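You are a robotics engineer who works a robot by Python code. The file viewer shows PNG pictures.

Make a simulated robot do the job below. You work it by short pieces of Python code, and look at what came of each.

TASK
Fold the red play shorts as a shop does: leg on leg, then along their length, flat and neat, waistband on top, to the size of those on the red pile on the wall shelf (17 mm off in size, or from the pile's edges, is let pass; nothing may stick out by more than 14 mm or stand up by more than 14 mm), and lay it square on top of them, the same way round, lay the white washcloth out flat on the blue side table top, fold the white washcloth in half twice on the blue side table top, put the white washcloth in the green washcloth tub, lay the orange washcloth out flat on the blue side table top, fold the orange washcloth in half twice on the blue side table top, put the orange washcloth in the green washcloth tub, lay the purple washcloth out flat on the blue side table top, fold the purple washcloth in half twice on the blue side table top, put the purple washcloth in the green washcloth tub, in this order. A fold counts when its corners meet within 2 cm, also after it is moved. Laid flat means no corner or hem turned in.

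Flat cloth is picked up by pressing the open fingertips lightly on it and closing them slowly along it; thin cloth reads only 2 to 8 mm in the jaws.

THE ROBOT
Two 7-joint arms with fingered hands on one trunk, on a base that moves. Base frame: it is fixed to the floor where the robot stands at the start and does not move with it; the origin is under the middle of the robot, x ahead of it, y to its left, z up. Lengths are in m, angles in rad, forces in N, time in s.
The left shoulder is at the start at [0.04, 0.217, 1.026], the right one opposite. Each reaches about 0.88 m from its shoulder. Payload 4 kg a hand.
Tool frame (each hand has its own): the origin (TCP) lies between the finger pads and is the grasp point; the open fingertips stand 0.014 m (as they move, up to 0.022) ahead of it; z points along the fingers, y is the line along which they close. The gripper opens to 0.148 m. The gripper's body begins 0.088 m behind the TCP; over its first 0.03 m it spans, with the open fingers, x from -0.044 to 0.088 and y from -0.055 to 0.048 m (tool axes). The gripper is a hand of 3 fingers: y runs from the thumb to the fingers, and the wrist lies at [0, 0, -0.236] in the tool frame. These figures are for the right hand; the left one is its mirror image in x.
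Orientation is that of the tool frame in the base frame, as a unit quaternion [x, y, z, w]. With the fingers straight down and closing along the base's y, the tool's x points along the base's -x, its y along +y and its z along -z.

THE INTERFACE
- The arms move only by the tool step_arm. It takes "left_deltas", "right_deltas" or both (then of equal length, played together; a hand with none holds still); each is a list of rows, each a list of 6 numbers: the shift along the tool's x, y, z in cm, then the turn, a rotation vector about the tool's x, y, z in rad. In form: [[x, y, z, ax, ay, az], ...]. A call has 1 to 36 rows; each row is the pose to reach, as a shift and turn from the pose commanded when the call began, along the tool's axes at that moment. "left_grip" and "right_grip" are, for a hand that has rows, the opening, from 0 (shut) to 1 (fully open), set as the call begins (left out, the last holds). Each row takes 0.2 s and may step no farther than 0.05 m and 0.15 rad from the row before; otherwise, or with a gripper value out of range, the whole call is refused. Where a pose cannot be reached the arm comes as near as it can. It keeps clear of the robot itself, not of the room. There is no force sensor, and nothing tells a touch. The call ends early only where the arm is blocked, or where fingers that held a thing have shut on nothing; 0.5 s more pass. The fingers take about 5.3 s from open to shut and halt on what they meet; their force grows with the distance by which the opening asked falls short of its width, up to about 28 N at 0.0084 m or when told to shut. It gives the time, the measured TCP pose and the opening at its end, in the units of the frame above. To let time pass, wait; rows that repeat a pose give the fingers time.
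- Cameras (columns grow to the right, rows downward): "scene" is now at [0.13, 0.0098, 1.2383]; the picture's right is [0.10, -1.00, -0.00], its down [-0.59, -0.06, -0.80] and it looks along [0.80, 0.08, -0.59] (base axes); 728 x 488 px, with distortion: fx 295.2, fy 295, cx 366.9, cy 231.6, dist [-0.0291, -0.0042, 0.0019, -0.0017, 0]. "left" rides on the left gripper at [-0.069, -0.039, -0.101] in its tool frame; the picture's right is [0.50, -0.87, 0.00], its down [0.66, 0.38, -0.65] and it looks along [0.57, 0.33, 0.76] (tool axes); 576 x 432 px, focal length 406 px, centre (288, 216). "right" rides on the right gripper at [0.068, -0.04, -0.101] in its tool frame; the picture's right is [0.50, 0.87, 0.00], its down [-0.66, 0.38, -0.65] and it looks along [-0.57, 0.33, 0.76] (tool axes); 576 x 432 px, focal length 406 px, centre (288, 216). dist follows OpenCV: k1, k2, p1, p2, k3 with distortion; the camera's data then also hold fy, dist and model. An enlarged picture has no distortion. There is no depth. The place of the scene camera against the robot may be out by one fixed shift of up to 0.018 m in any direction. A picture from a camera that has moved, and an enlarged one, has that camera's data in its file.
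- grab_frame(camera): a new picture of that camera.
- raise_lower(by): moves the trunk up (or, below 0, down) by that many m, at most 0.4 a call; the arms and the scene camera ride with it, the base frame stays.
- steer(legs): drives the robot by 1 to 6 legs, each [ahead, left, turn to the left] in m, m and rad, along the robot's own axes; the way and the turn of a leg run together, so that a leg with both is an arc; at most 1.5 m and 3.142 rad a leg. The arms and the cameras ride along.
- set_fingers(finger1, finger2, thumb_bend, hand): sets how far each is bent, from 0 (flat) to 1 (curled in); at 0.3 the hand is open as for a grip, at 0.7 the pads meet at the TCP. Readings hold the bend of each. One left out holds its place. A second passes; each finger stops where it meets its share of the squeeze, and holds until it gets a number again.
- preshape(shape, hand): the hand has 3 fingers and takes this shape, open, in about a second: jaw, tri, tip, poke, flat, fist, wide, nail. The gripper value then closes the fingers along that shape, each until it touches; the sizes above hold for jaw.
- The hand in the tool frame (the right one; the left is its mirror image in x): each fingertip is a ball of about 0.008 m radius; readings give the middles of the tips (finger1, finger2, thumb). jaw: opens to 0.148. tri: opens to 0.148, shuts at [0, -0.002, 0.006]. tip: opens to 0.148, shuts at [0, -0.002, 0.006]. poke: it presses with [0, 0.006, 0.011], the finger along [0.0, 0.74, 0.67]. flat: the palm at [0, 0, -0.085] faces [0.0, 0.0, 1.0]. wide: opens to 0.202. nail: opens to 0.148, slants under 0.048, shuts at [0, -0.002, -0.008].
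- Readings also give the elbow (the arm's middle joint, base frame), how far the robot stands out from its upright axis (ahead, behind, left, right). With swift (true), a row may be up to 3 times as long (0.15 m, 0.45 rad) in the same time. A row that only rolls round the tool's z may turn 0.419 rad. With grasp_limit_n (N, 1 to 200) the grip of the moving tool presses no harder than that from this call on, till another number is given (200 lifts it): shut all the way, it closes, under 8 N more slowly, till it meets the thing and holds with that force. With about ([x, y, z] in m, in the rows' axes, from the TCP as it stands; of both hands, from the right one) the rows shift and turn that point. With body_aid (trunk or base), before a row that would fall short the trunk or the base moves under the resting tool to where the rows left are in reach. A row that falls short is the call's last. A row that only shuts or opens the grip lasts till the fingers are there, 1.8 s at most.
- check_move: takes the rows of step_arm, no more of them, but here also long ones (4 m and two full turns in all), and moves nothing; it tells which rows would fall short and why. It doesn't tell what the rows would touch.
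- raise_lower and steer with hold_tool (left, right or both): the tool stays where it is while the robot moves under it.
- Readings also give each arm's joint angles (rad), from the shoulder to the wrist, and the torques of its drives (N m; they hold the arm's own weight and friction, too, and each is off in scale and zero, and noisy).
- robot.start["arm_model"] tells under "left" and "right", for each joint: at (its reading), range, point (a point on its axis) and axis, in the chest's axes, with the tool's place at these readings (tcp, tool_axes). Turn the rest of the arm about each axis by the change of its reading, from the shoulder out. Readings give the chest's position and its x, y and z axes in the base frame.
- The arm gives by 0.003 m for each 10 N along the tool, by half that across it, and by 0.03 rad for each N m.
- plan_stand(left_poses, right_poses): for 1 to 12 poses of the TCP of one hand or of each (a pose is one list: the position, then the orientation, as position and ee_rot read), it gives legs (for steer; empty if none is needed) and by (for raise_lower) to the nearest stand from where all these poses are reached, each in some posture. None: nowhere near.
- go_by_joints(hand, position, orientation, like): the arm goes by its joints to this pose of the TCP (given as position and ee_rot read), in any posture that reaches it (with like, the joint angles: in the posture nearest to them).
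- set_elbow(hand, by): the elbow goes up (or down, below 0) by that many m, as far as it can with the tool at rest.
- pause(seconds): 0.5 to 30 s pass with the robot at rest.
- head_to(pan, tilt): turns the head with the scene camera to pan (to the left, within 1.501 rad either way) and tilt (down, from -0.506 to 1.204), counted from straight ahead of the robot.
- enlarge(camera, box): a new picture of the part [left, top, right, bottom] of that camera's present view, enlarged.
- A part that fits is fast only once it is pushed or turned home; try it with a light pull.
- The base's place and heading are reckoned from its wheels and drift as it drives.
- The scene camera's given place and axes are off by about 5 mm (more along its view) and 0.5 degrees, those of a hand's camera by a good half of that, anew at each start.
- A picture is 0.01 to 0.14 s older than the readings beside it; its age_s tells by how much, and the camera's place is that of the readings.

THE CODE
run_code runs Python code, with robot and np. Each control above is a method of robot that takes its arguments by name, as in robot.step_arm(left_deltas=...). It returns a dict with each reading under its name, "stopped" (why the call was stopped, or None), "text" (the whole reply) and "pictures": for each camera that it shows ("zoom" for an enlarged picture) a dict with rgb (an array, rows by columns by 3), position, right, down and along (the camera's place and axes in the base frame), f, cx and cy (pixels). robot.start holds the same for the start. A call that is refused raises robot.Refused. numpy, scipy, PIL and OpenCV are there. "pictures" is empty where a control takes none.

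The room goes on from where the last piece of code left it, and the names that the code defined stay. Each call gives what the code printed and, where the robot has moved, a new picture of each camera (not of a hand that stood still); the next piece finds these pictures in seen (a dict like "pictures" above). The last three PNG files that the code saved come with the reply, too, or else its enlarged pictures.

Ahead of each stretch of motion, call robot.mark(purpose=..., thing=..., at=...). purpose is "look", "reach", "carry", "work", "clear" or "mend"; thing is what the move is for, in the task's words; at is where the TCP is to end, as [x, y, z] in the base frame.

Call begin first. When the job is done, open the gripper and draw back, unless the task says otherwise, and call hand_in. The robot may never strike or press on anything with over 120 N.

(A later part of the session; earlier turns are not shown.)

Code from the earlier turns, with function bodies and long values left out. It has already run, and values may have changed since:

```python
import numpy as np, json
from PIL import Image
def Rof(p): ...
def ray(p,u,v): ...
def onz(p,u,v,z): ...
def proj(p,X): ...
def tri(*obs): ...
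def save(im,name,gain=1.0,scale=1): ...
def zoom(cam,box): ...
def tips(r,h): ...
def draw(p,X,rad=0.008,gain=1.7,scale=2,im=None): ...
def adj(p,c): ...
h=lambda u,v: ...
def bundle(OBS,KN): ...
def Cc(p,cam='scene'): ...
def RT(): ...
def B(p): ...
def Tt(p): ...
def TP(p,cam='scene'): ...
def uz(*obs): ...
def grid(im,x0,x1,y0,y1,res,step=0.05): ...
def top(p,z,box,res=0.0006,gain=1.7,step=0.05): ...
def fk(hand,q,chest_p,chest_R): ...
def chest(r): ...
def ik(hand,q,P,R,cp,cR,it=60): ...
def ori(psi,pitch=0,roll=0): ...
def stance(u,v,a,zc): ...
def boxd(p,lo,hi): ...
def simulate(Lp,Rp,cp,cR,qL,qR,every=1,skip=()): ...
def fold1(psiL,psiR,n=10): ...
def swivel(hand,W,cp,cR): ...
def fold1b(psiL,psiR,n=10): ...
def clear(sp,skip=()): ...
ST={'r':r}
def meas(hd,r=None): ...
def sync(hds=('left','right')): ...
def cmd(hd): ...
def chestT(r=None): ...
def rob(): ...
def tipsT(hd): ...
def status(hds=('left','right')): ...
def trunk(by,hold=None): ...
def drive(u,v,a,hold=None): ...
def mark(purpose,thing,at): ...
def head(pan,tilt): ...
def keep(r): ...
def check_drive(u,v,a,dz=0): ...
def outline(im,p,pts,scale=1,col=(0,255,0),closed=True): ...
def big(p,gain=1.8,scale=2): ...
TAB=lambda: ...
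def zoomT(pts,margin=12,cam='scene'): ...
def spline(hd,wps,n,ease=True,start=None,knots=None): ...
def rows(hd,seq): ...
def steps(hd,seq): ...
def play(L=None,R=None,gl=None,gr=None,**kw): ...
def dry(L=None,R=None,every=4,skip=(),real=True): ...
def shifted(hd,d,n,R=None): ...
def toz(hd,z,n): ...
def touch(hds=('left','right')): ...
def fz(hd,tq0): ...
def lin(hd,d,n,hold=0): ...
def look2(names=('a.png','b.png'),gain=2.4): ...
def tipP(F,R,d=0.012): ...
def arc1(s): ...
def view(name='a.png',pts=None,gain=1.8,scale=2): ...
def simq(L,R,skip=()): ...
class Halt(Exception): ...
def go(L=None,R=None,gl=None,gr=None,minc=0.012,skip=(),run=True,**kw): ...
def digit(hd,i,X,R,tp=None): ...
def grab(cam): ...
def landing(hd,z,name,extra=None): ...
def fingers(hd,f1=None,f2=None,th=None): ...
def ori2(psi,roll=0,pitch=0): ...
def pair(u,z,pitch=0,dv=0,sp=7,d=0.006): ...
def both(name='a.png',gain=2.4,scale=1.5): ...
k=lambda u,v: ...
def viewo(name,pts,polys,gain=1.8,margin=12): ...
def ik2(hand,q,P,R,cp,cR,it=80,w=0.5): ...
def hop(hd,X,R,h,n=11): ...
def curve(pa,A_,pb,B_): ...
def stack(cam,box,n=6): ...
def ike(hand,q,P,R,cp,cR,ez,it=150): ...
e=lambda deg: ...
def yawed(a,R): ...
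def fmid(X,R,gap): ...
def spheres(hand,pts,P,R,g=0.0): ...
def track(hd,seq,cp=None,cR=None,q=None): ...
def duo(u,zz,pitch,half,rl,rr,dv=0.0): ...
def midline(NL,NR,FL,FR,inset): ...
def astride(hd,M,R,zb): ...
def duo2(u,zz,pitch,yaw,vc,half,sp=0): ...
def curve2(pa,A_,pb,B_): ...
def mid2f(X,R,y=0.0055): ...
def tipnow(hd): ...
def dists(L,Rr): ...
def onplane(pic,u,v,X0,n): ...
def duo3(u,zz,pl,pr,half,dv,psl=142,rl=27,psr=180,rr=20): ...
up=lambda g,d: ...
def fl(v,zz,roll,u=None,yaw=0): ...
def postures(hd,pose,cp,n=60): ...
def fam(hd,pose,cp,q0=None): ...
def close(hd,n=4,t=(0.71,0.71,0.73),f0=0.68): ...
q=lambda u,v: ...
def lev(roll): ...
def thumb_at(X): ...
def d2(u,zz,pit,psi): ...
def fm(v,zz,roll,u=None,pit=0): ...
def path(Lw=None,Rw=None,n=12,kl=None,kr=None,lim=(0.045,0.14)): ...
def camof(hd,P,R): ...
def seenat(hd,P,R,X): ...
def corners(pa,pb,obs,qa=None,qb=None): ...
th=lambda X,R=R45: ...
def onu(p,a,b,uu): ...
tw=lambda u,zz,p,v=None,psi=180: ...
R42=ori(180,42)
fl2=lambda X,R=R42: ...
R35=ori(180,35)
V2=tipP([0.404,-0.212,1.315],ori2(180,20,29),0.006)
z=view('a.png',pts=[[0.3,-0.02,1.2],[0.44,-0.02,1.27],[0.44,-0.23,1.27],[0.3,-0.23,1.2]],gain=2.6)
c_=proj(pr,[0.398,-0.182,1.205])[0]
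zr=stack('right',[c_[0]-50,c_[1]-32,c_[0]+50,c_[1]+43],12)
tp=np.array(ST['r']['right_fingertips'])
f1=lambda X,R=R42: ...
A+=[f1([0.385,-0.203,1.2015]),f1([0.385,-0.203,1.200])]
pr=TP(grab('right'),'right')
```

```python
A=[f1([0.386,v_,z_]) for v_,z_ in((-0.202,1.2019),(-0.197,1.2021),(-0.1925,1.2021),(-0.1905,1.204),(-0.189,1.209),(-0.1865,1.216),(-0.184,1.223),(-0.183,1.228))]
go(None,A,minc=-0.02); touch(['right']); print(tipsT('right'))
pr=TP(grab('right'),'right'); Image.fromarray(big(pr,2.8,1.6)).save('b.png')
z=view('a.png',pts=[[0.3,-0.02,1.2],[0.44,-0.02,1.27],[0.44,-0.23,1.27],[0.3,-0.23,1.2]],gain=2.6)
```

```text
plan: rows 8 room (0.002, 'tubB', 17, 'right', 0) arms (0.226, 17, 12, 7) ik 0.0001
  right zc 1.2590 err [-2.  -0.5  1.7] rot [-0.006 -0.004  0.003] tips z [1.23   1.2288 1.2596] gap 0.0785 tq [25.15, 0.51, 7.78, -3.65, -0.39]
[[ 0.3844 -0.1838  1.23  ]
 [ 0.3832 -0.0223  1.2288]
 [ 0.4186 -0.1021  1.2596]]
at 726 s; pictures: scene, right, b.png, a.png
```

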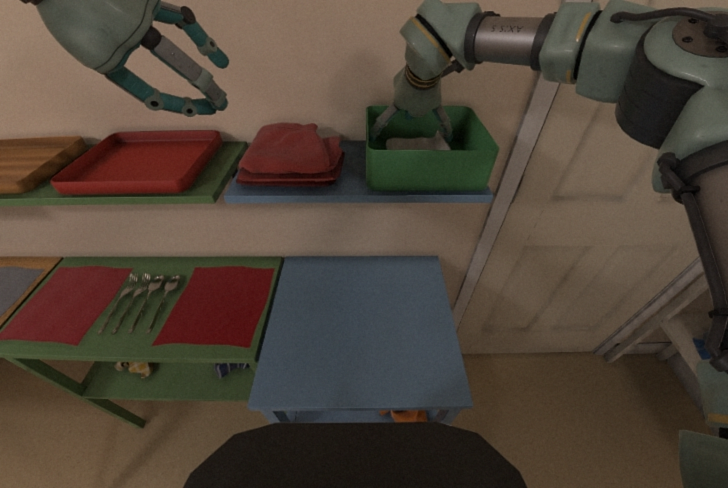

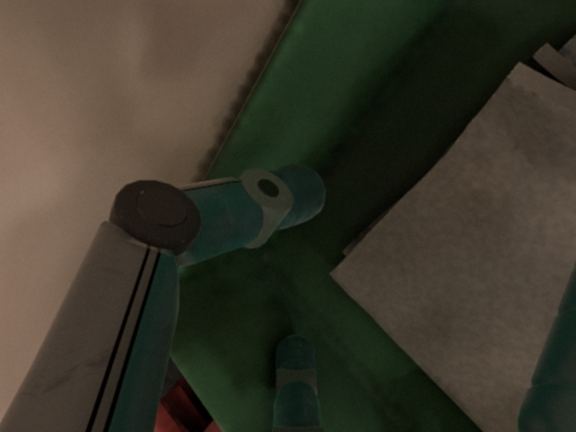

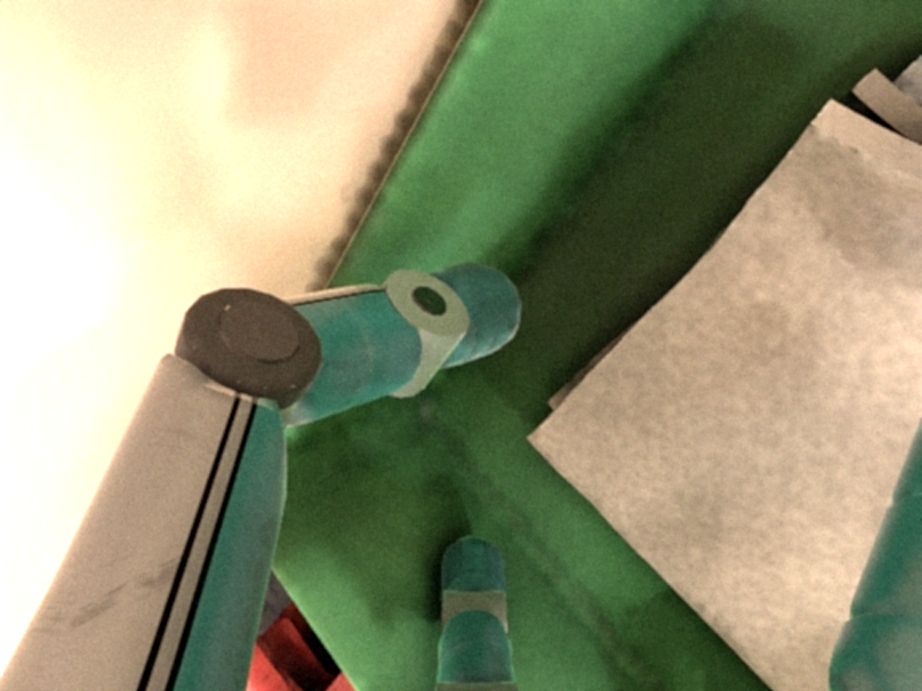

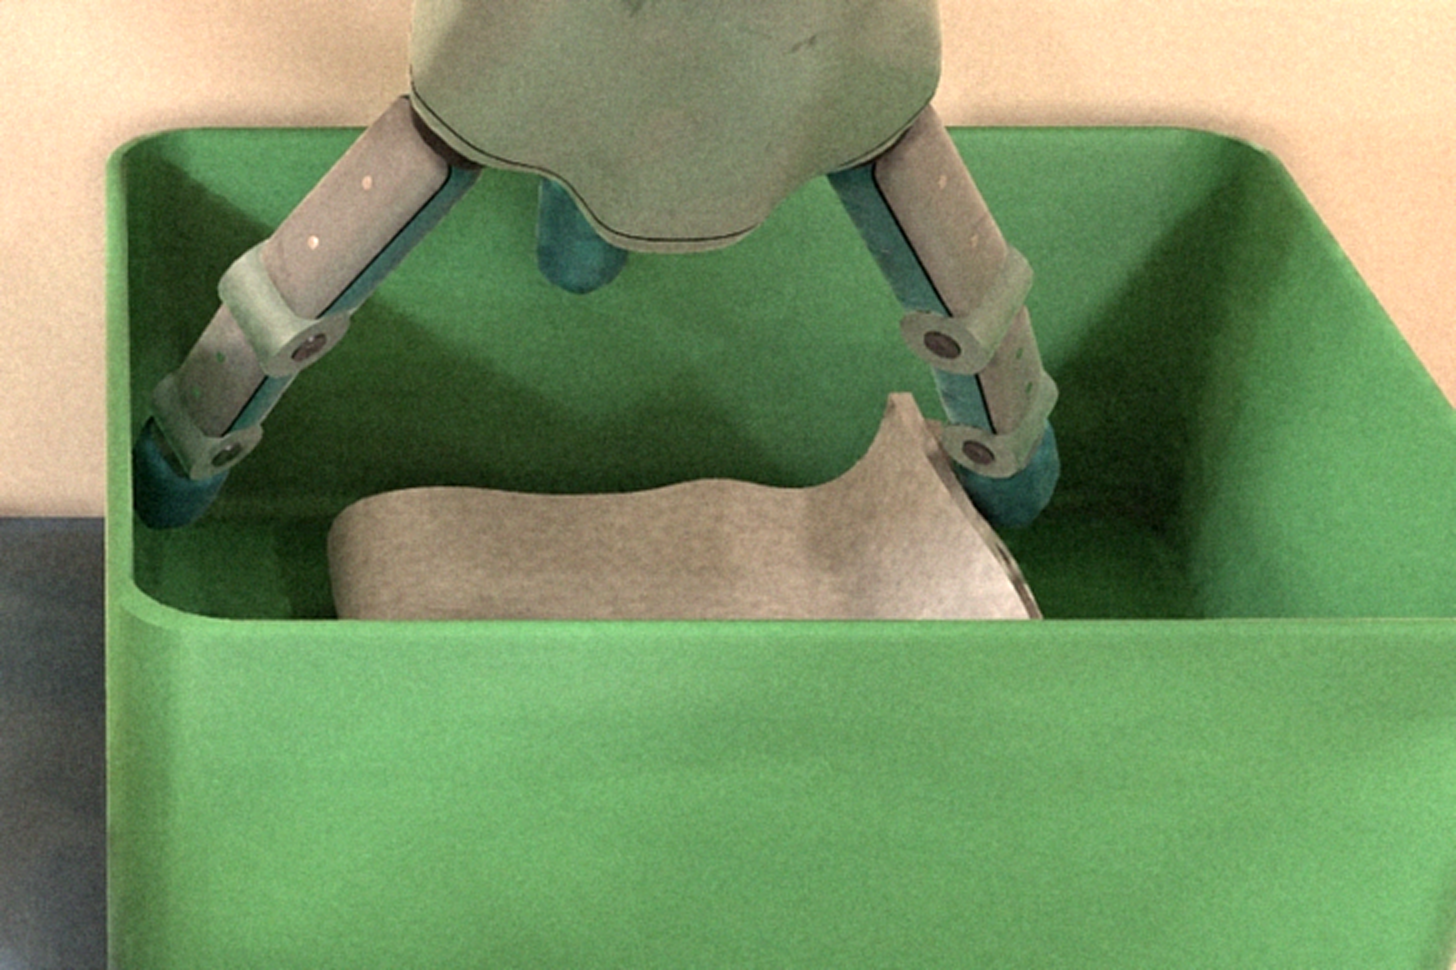

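```python
zb=stack('right',[456,10,576,130],16); Image.fromarray(big(zb,3.6,1.6)).save('b.png'); print(zb['position'])
print(np.round(proj(zb,[[0.3969,-0.1884,1.2025],[0.4017,-0.1695,1.2035]])*1.6))
```

```text
[ 0.3809 -0.1706  1.3656]
[[1057.   23.]
 [ 674.  281.]]
at 726 s; pictures: b.png
```

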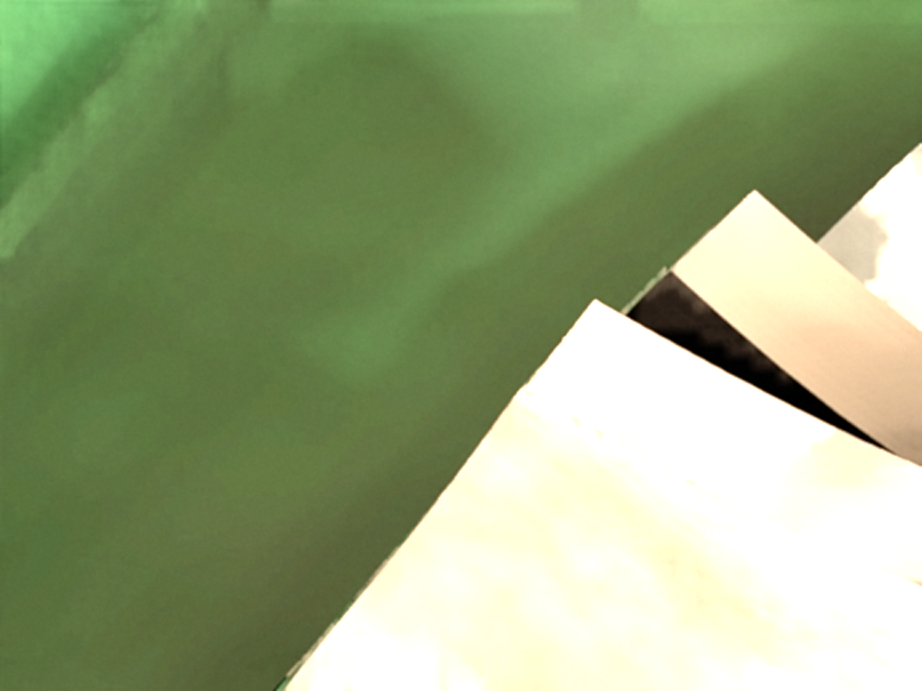

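```python
print(np.round(onz(zb,*q(667,268),1.2),4))
RY=yawed(5,ori2(180,1.5,42))
A=[f1([0.386,v_,z_]) for v_,z_ in((-0.185,1.221),(-0.189,1.213),(-0.196,1.208))]+[f1([0.387,-0.201,1.205],yawed(3,ori2(180,1,42))),f1([0.388,-0.201,1.2023],RY),f1([0.388,-0.197,1.2021],RY),f1([0.388,-0.194,1.2021],RY)]
go(None,A,minc=-0.02); print(tipsT('right'))
for b_ in(0.30,0.35,0.39):
    fingers('right',None,b_,None); print(ST['r']['right_bend'],np.round(tipsT('right')[:2],4).tolist())
pr=TP(grab('right'),'right'); Image.fromarray(big(pr,2.8,1.6)).save('b.png')
z=view('a.png',pts=[[0.3,-0.02,1.2],[0.44,-0.02,1.27],[0.44,-0.23,1.27],[0.3,-0.23,1.2]],gain=2.6)
```

```text
[ 0.403  -0.1697  1.2   ]
plan: rows 7 room (0.002, 'tubB', 17, 'right', 0) arms (0.227, 17, 12, 0) ik 0.0001
[[ 0.3858 -0.1943  1.2038]
 [ 0.3683 -0.0338  1.2063]
 [ 0.4117 -0.1103  1.2352]]
[0.2, 0.3, 0.75] [[0.3856, -0.1947, 1.2037], [0.3777, -0.0442, 1.2053]]
[0.2, 0.35, 0.75] [[0.3855, -0.1949, 1.2038], [0.3824, -0.0501, 1.2085]]
[0.2, 0.39, 0.75] [[0.3858, -0.1946, 1.2034], [0.3845, -0.0564, 1.2107]]
at 731 s; pictures: scene, right, b.png, a.png
```

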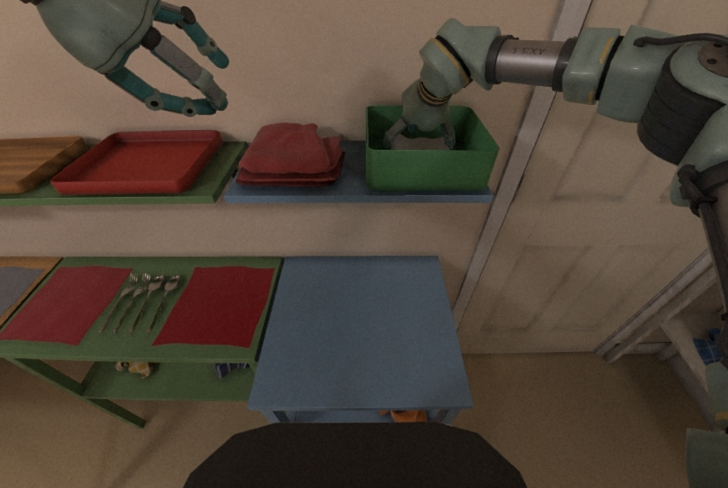

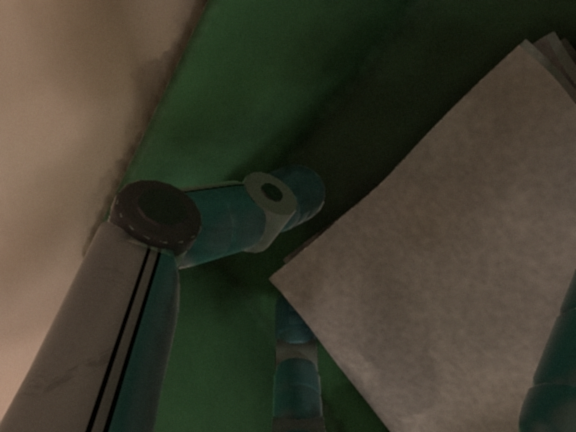

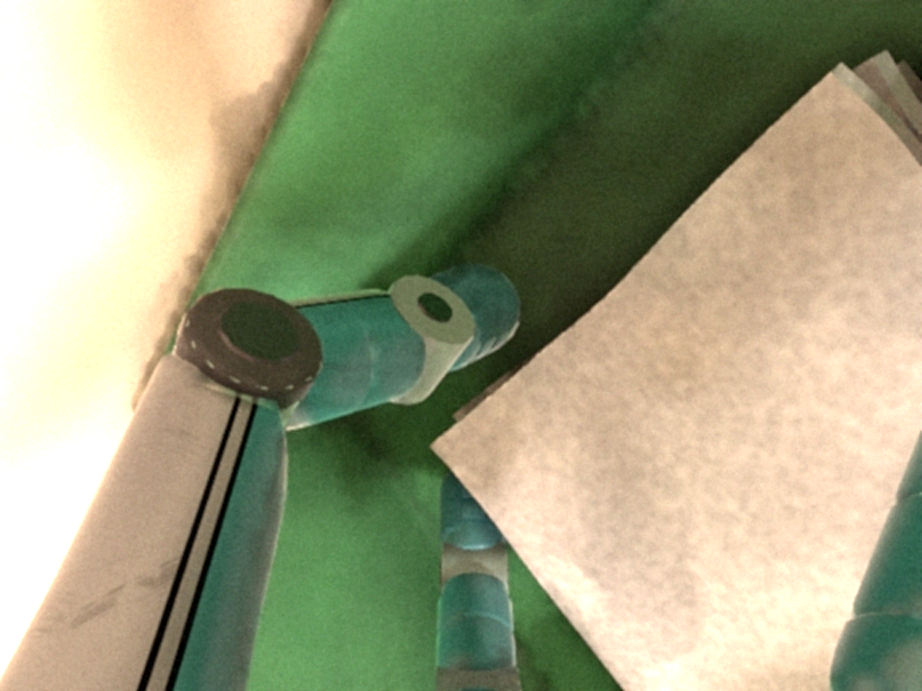

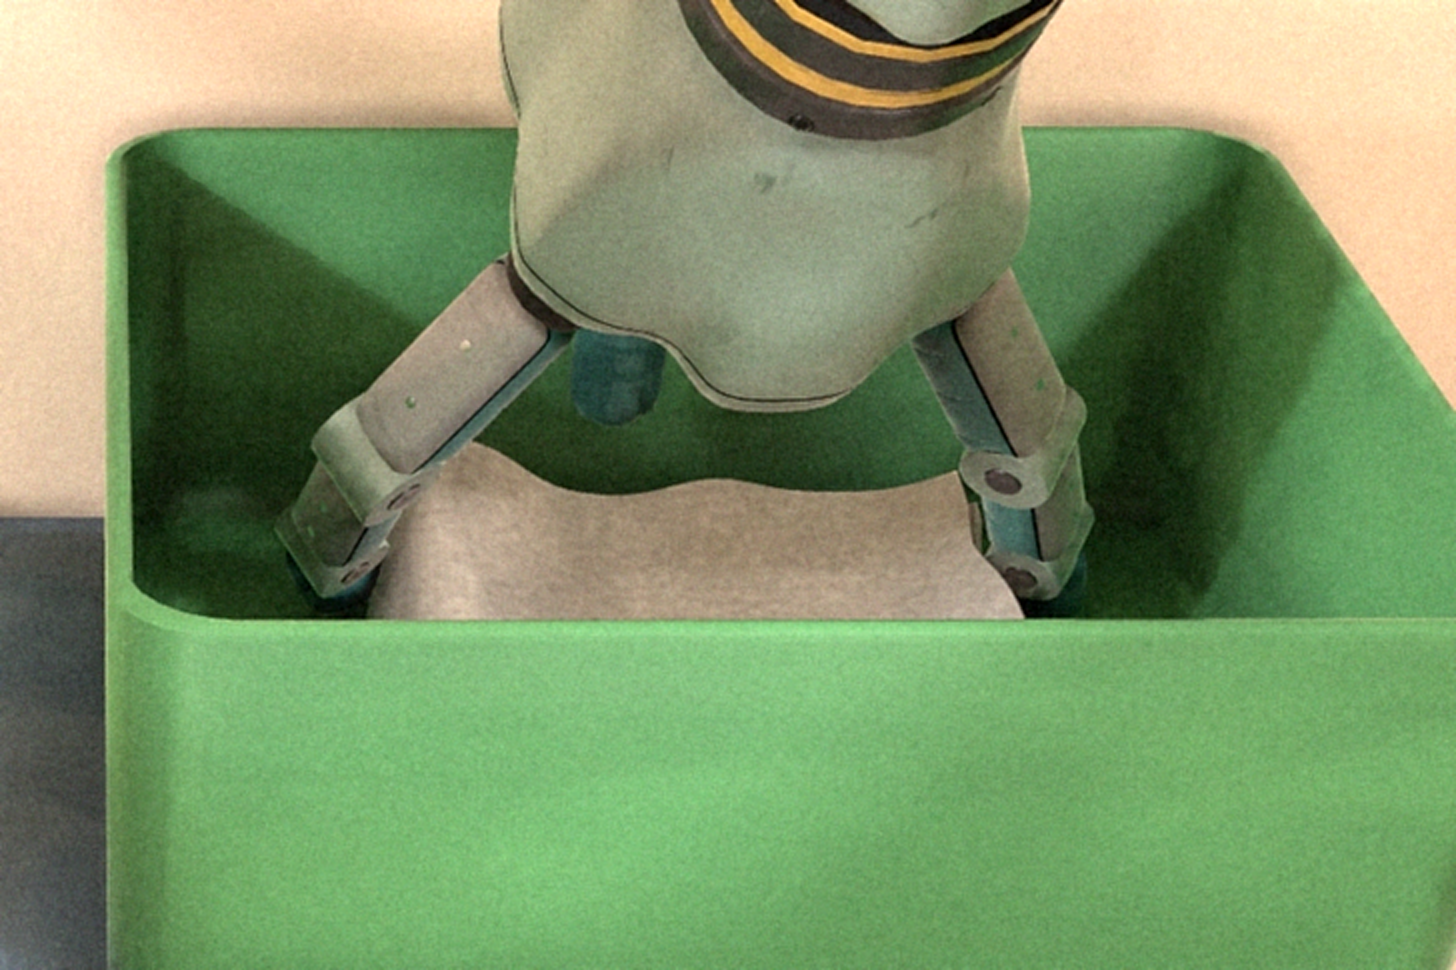

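```python
go(None,lin('right',[0,0.006,0],3),minc=-0.02)
zb=stack('right',[456,0,576,120],12); Image.fromarray(big(zb,3.2,1.6)).save('b.png')
go(None,lin('right',[0,-0.006,0],1),minc=-0.02)
fingers('right',None,0.24,None)
P0,R0=cmd('right')
mark('look','white washcloth',V2[0])
L_,A=path(None,[(P0+[0,-0.007,0.001],R0),(P0+[-0.004,-0.010,0.03],R0),(P0+[-0.012,-0.014,0.085],R42),tipP([0.40,-0.17,1.335],ori2(180,9,35),0.006),V2],18,kr=[0.12,0.3,0.55,0.78,1])
for P,R in A[::2]: print(np.round(P+R@tp[0],3),end=' ')
go(None,A,minc=-0.02)
z=view('a.png',pts=[[0.3,-0.02,1.2],[0.44,-0.02,1.27],[0.44,-0.23,1.27],[0.3,-0.23,1.2]],gain=2.6)
pr=TP(grab('right'),'right'); c_=proj(pr,[0.398,-0.178,1.205])[0]
zr=stack('right',[c_[0]-50,c_[1]-37,c_[0]+50,c_[1]+38],12); Image.fromarray(big(zr,3.0,1.6)).save('c.png'); print(zr['position'])
```

```text
plan: rows 3 room (0.009, 'tubB', 17, 'right', 0) arms (0.243, 17, 12, 2) ik 0.0001
plan: rows 1 room (0.009, 'tubB', 17, 'right', 0) arms (0.249, 17, 12, 0) ik 0.0001
[ 0.388 -0.195  1.202] [ 0.388 -0.201  1.203] [ 0.385 -0.203  1.222] [ 0.379 -0.204  1.249] [ 0.371 -0.205  1.28 ] [ 0.366 -0.214  1.296] [ 0.365 -0.244  1.303] [ 0.368 -0.268  1.295] [ 0.373 -0.287  1.277] plan: rows 18 room (0.009, 'tubB', 17, 'right', 0) arms (0.25, 17, 12, 0) ik 0.0002
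[ 0.4003 -0.3144  1.4058]
at 738 s; pictures: scene, right, b.png, a.png, c.png
```

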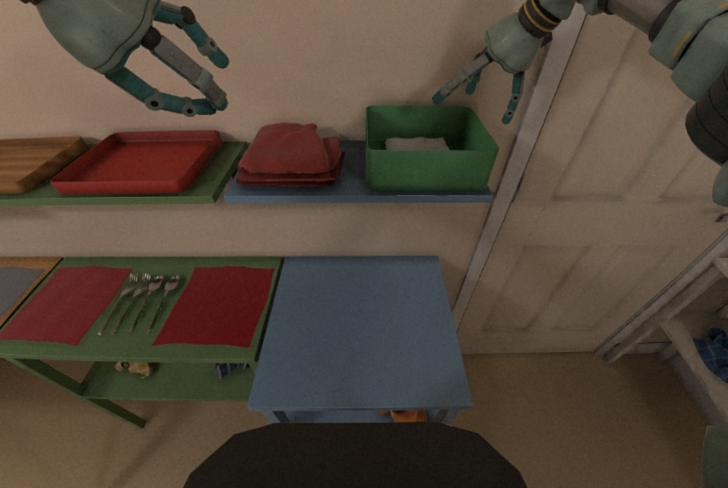

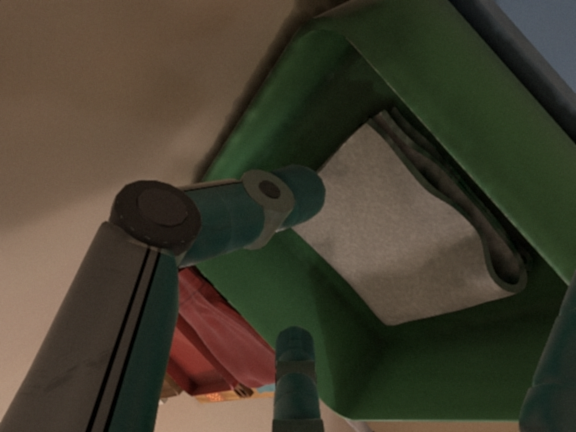

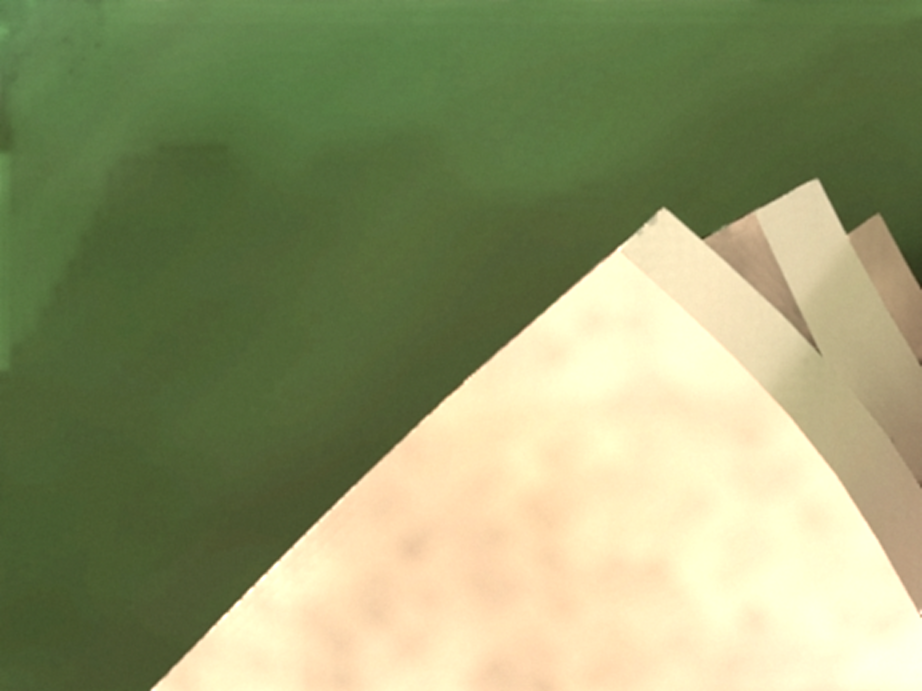

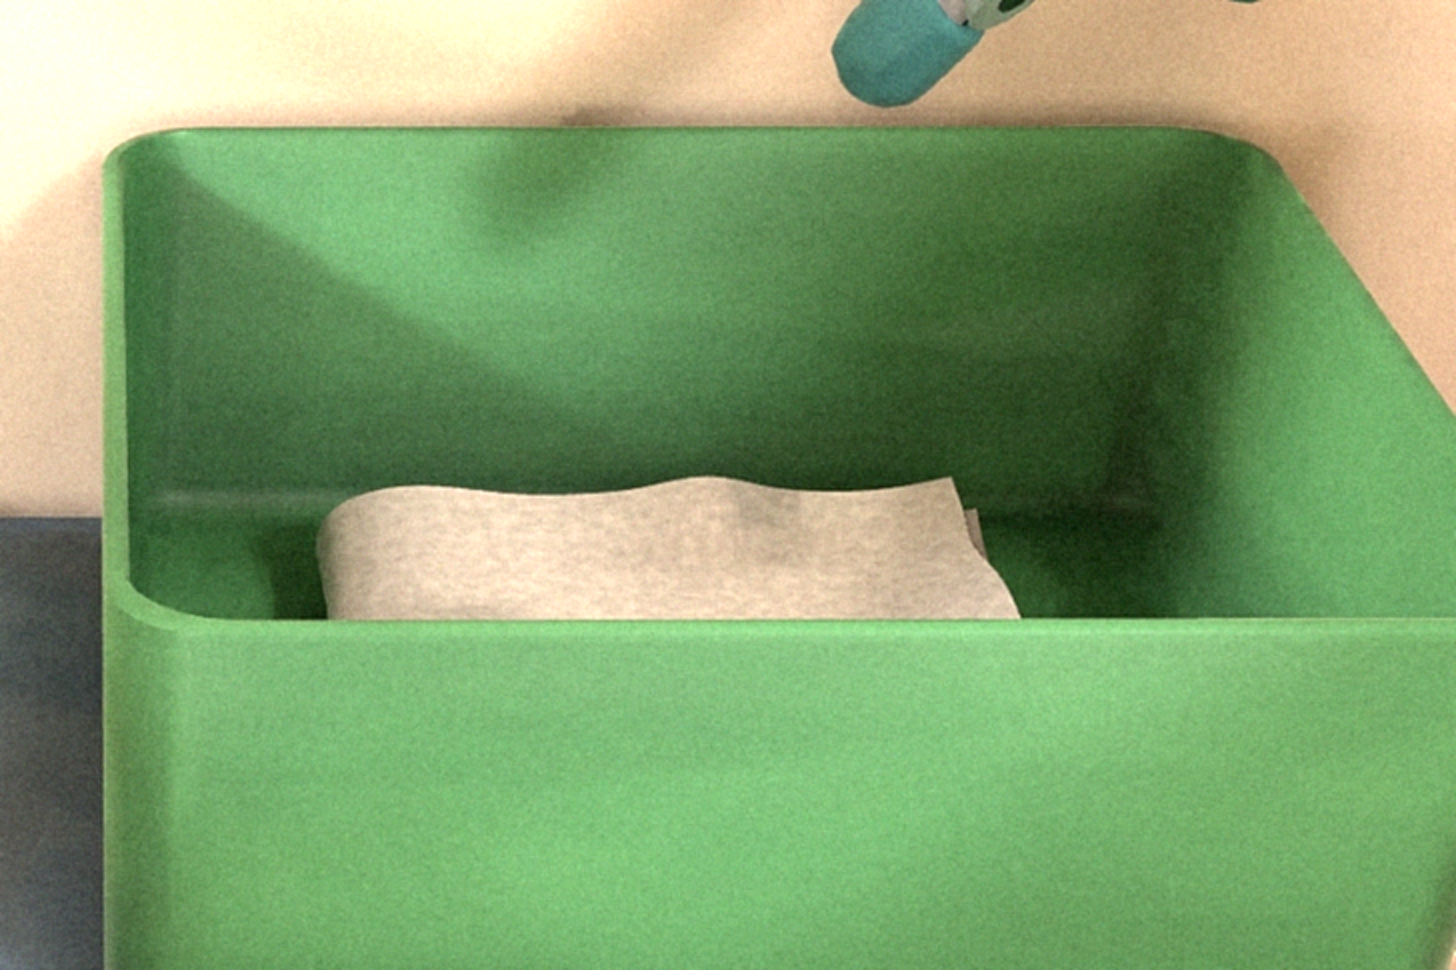

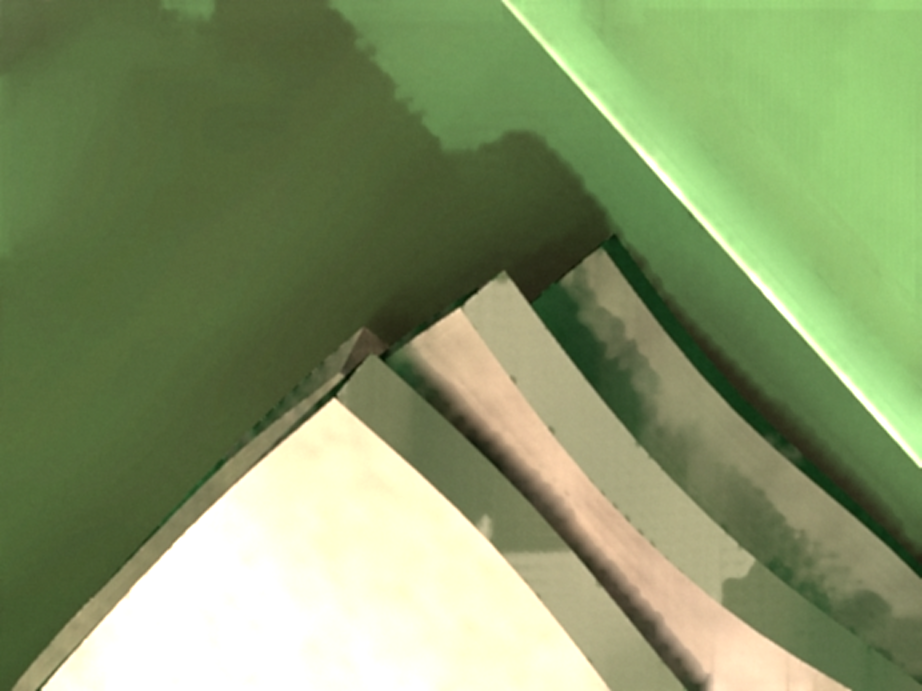

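```python
c4=tri((z,*h(951,477)),(zr,*q(335,398)));c3=tri((z,*h(966,510)),(zr,*q(462,306)));print(c4,c3)
for nm,p_,zs_ in(('4 upper',(335,398),(1.2205,)),('3 upper',(462,306),(1.212,1.215)),('3 lower',(505,270),(1.209,1.212)),('2 upper',(602,247),(1.201,1.2025,1.204)),('1 upper',(342,372),(1.2005,1.2035)),('1 lower',(364,327),(1.1965,1.1995))):
    print(nm,[np.round(onz(zr,*q(*p_),zz),4) for zz in zs_])
print(np.round(onu(z,*h(316,555),0.39),4))
```

```text
(array([ 0.4008, -0.1805,  1.2207]), [0.0006, 0.0006]) (array([ 0.4001, -0.1852,  1.2135]), [0.0002, 0.0002])
4 upper [array([ 0.4011, -0.1797,  1.2205])]
3 upper [array([ 0.4   , -0.1844,  1.212 ]), array([ 0.4   , -0.1864,  1.215 ])]
3 lower [array([ 0.3999, -0.1862,  1.209 ]), array([ 0.3999, -0.1882,  1.212 ])]
2 upper [array([ 0.3969, -0.187 ,  1.201 ]), array([ 0.397 , -0.1879,  1.2025]), array([ 0.397 , -0.1888,  1.204 ])]
1 upper [array([ 0.4021, -0.1669,  1.2005]), array([ 0.4021, -0.169 ,  1.2035])]
1 lower [array([ 0.4033, -0.1676,  1.1965]), array([ 0.4033, -0.1697,  1.1995])]
[ 0.39   -0.0538  1.2092]
at 738 s; pictures: none, as the robot has not moved
```

```python
mark('clear','white washcloth',[0.15,-0.2,1.38])
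L_,A=path(None,[tipP([0.33,-0.215,1.36],ori2(180,18,30),0.006),tipP([0.15,-0.2,1.39],ori2(180,14,30),0.006)],12)
go(None,A,gr=0.036,minc=0.0)
mark('reach','orange washcloth',[0.08,-0.06,0.44])
print(check_drive(-0.53,0.0,0.0)); r=drive(-0.53,0.0,0.0); print(r['stopped'])
print(check_drive(*rob(),-0.465)); r=trunk(-0.40); r=trunk(0.835-ST['r']['chest position'][2]); status()
lo=[[0.0,0.24,0.42],[0.45,0.24,0.42],[0.45,-0.24,0.42],[0.0,-0.24,0.42]]
z=view('a.png',pts=lo,gain=2.2)
```

```text
plan: rows 12 room (0.034, 'wall', 18, 'right', 0) arms (0.33, 17, 16, 11) ik 0.0001
(0.146, 'tubF', 17, 'right', np.float64(0.0))
None
(0.211, 'top', 15, 'left', np.float64(1.0))
left tcp [-0.0586  0.1685  0.9317] err mm [0. 0. 0.] rot 0.000 gap 0.0491 bend [0.7, 0.7, 0.44] 
   q [2.517, 0.855, -1.876, 1.899, -1.492, 1.408, 0.546] elb [-0.331  0.473  1.045] (0.214, 'top', 15)
right tcp [-0.0611 -0.2017  0.933 ] err mm [0. 0. 0.] rot 0.000 gap 0.0374 bend [0.6, 0.6, 0.6] 
   q [2.492, 0.864, -1.803, 1.892, -1.656, 1.616, 0.497] elb [-0.332 -0.476  1.041] (0.221, 'top', 15)
arms 0.329 t 751.3 chest z 0.8371 robot [-0.5335 -0.0033 -0.002 ] stopped None
at 751 s; pictures: scene, right, left, a.png
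```

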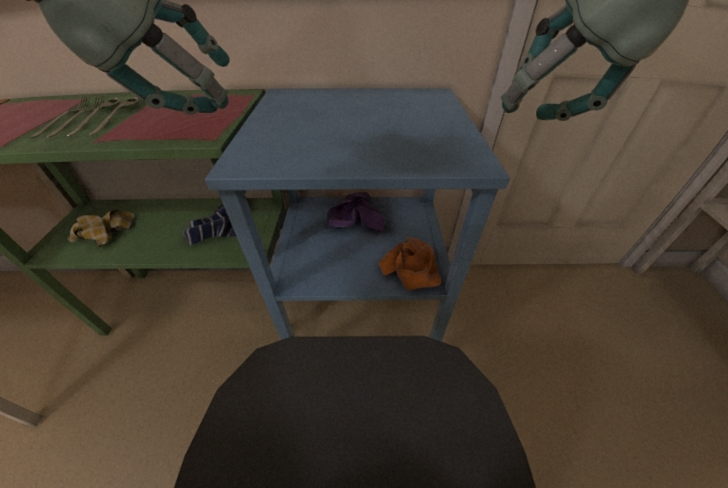

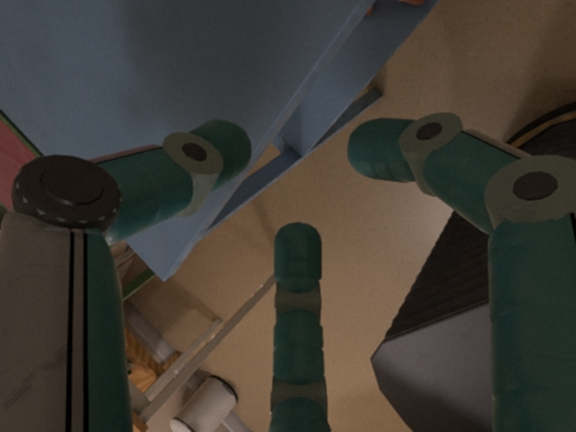

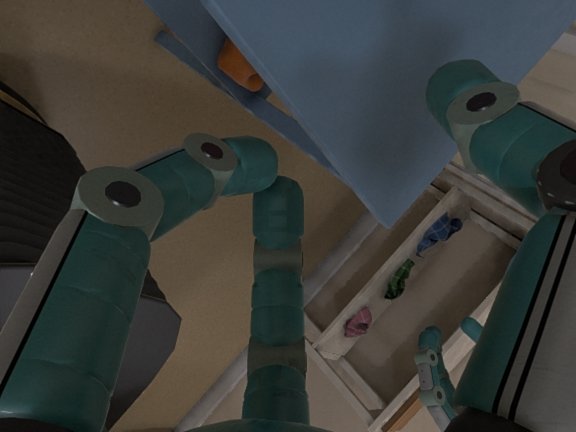

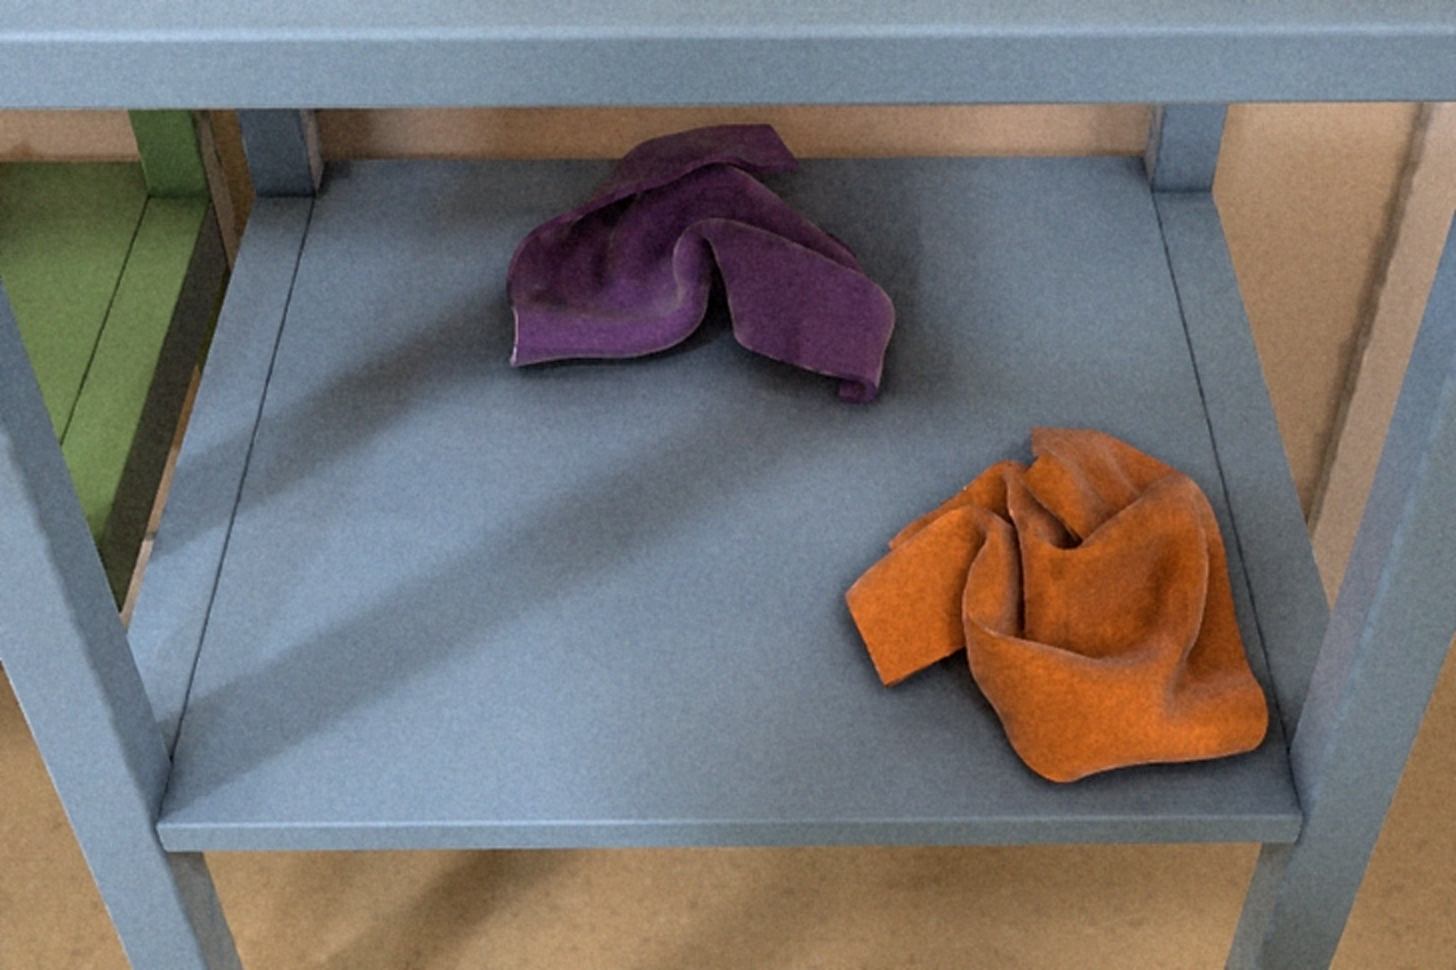

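```python
print('shelf front',onz(z,*h(160,822),0.42),onz(z,*h(1300,815),0.42))
s=TP(grab('scene')); uv=proj(s,[[0.02,-0.03,0.42],[0.25,-0.03,0.46],[0.02,-0.22,0.42],[0.25,-0.22,0.46]]); lo_,hi_=uv.min(0),uv.max(0)
zo=stack('scene',[lo_[0],lo_[1],hi_[0],hi_[1]],16); Image.fromarray(big(zo,2.6,2)).save('a.png')
for p_ in[(887,686),(847,596),(965,648),(890,547)]: print(p_,np.round(onz(z,*h(*p_),0.424),4))
```

```text
shelf front [0.0136 0.2157 0.42  ] [ 0.0133 -0.2142  0.42  ]
(887, 686) [ 0.0724 -0.061   0.424 ]
(847, 596) [ 0.1193 -0.0468  0.424 ]
(965, 648) [ 0.0914 -0.0935  0.424 ]
(890, 547) [ 0.1464 -0.066   0.424 ]
at 751 s; pictures: a.png
```

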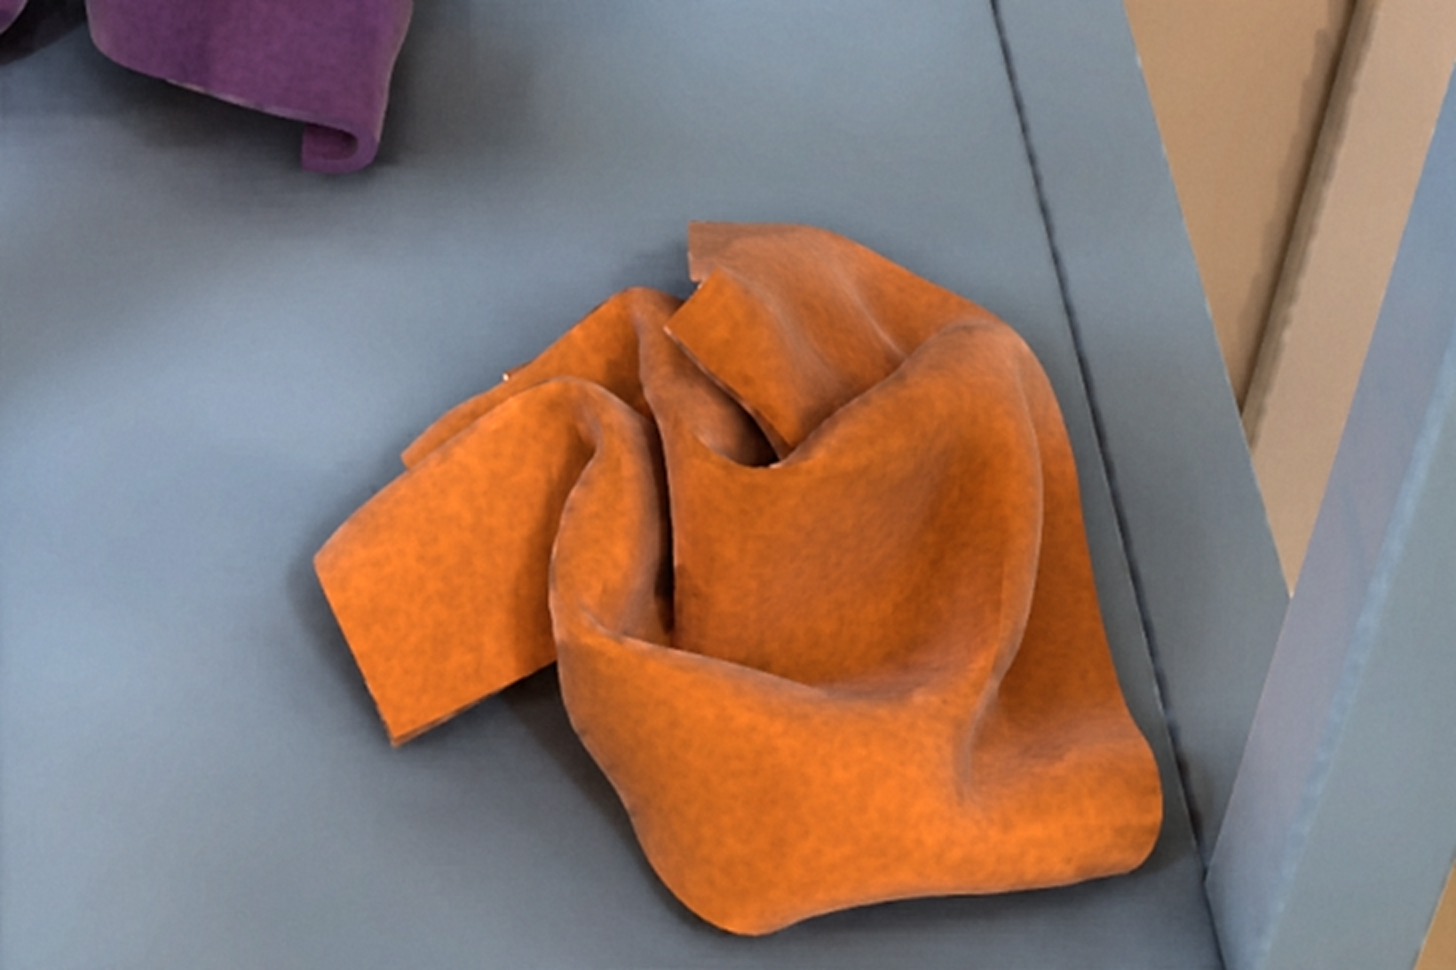

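```python
RO=yawed(-35,ori(180,35))
mark('reach','orange washcloth',[0.114,-0.077,0.44])
L_,_=path([tipP([-0.075,0.16,0.80],ori2(180,-20,30),0.006),tipP([-0.07,0.11,0.64],yawed(-20,ori2(180,-8,32)),0.006),mid2f([0.0,0.025,0.52],RO),mid2f([0.065,-0.04,0.49],RO)],None,22)
print(track('left',L_)); dry(L_,None,every=4)
```

```text
(np.float64(0.0002), (0.16, 4), (0.021, 'top', 12), array([ 1.61,  0.19, -2.14,  1.56, -2.39,  0.75,  1.02]), array([-0.13,  0.26,  0.84]))
left rows 22 max step (np.float64(0.0299), 0.05)
0  | l e0.000 q4 1.91 q6 1.39 q7 0.56 elb [-0.33  0.47  1.04] (0.209, 'top', 15) | r e0.000 q4 1.88 q6 1.61 q7 0.49 elb [-0.33 -0.47  1.04] (0.221, 'top', 15) | arms 0.329 (17, 17)
4  | l e0.000 q4 2.21 q6 1.20 q7 0.86 elb [-0.32  0.49  1.01] (0.129, 'top', 18) | r e0.000 q4 1.88 q6 1.61 q7 0.49 elb [-0.33 -0.47  1.04] (0.221, 'top', 15) | arms 0.335 (16, 17)
8  | l e0.000 q4 2.34 q6 1.04 q7 1.05 elb [-0.27  0.47  0.98] (0.051, 'top', 18) | r e0.000 q4 1.88 q6 1.61 q7 0.49 elb [-0.33 -0.47  1.04] (0.221, 'top', 15) | arms 0.336 (15, 17)
12  | l e0.000 q4 2.31 q6 1.02 q7 1.21 elb [-0.2   0.42  0.93] (0.035, 'top', 18) | r e0.000 q4 1.88 q6 1.61 q7 0.49 elb [-0.33 -0.47  1.04] (0.221, 'top', 15) | arms 0.332 (12, 17)
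16  | l e0.000 q4 2.00 q6 0.92 q7 1.17 elb [-0.15  0.35  0.87] (0.059, 'legL', 18) | r e0.000 q4 1.88 q6 1.61 q7 0.49 elb [-0.33 -0.47  1.04] (0.221, 'top', 15) | arms 0.306 (12, 17)
20  | l e0.000 q4 1.59 q6 0.76 q7 1.04 elb [-0.13  0.27  0.84] (0.023, 'top', 12) | r e0.000 q4 1.88 q6 1.61 q7 0.49 elb [-0.33 -0.47  1.04] (0.221, 'top', 15) | arms 0.274 (12, 17)
21  | l e0.000 q4 1.56 q6 0.75 q7 1.03 elb [-0.13  0.26  0.84] (0.021, 'top', 12) | r e0.000 q4 1.88 q6 1.61 q7 0.49 elb [-0.33 -0.47  1.04] (0.221, 'top', 15) | arms 0.272 (12, 17)
every row is in reach
left fingertips at the last pose, as now bent (base frame): [[0.446, 0.014, 0.489], [0.435, 0.003, 0.489], [0.476, -0.03, 0.525]]
at 751 s; pictures: scene
```

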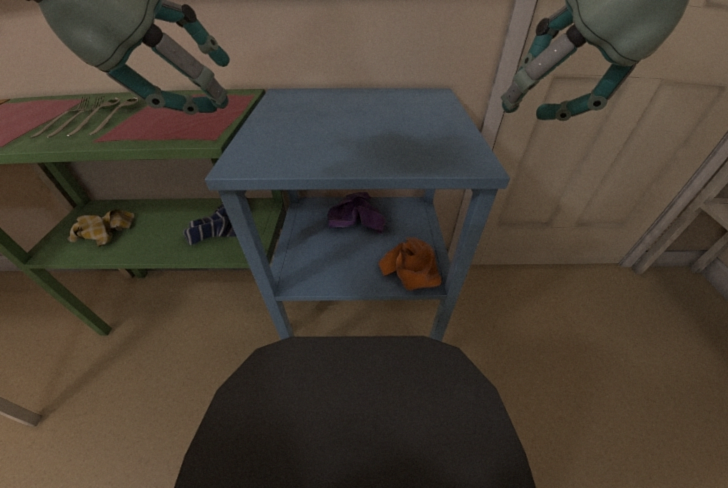

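```python
import inspect
names=['ori','ori2','yawed','e','tipP','fmid','mid2f','tipnow','dists','astride','midline','duo','duo2','duo3','fl','fm','tw','digit','cmd','meas','sync','tipsT','rob','status','touch','spline','path','lin','shifted','go','dry','track','fam','seenat','fingers','trunk','drive','check_drive','head','mark','grab','stack','TP','view','both','h','k','q','big','top','ray','onz','onu','proj','tri','curve2','corners','TAB']
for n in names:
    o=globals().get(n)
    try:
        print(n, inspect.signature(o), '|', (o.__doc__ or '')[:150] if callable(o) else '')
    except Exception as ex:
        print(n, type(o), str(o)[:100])
status()
```

```text
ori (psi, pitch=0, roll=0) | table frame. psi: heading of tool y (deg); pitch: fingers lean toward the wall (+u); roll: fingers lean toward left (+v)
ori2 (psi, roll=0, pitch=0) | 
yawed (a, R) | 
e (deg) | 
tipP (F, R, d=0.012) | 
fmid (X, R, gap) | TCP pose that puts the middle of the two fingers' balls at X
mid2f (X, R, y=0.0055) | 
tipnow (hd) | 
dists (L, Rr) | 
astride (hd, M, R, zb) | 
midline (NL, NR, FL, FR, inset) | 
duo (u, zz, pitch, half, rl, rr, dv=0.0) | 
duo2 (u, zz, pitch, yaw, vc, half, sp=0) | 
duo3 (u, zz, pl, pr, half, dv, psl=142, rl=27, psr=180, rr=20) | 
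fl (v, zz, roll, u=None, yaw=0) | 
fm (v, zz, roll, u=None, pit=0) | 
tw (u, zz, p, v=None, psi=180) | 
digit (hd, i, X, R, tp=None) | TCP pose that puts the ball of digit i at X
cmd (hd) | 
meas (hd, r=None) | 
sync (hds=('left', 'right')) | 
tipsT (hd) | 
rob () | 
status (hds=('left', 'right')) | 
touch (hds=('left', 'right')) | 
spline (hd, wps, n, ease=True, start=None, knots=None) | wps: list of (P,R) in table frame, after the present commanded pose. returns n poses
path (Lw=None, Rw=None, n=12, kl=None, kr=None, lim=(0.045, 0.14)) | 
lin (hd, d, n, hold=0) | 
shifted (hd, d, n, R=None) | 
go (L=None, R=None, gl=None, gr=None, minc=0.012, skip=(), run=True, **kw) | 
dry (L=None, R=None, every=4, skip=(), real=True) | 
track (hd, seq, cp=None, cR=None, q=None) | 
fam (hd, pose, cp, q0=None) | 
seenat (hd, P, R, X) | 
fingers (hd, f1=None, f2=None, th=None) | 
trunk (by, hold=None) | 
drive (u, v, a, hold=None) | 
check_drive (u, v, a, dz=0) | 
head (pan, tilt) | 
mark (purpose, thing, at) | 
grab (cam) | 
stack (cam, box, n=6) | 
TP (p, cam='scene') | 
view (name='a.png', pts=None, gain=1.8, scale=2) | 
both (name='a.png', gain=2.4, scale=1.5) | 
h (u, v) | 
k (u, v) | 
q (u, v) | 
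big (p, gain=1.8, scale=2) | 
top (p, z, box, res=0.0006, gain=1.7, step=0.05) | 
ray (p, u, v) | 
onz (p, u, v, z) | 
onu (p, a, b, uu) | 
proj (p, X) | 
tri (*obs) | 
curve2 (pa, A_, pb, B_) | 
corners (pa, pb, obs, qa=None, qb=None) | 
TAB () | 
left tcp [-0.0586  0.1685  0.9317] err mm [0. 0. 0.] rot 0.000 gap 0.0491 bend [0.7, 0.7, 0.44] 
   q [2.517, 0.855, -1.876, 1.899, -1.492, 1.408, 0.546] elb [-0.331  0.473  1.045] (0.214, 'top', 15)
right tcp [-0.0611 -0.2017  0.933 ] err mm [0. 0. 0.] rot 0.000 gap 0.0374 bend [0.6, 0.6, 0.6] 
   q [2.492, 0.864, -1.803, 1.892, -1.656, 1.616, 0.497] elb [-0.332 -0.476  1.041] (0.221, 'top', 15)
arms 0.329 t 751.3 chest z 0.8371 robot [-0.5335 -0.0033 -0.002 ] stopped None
at 751 s; pictures: none, as the robot has not moved
```

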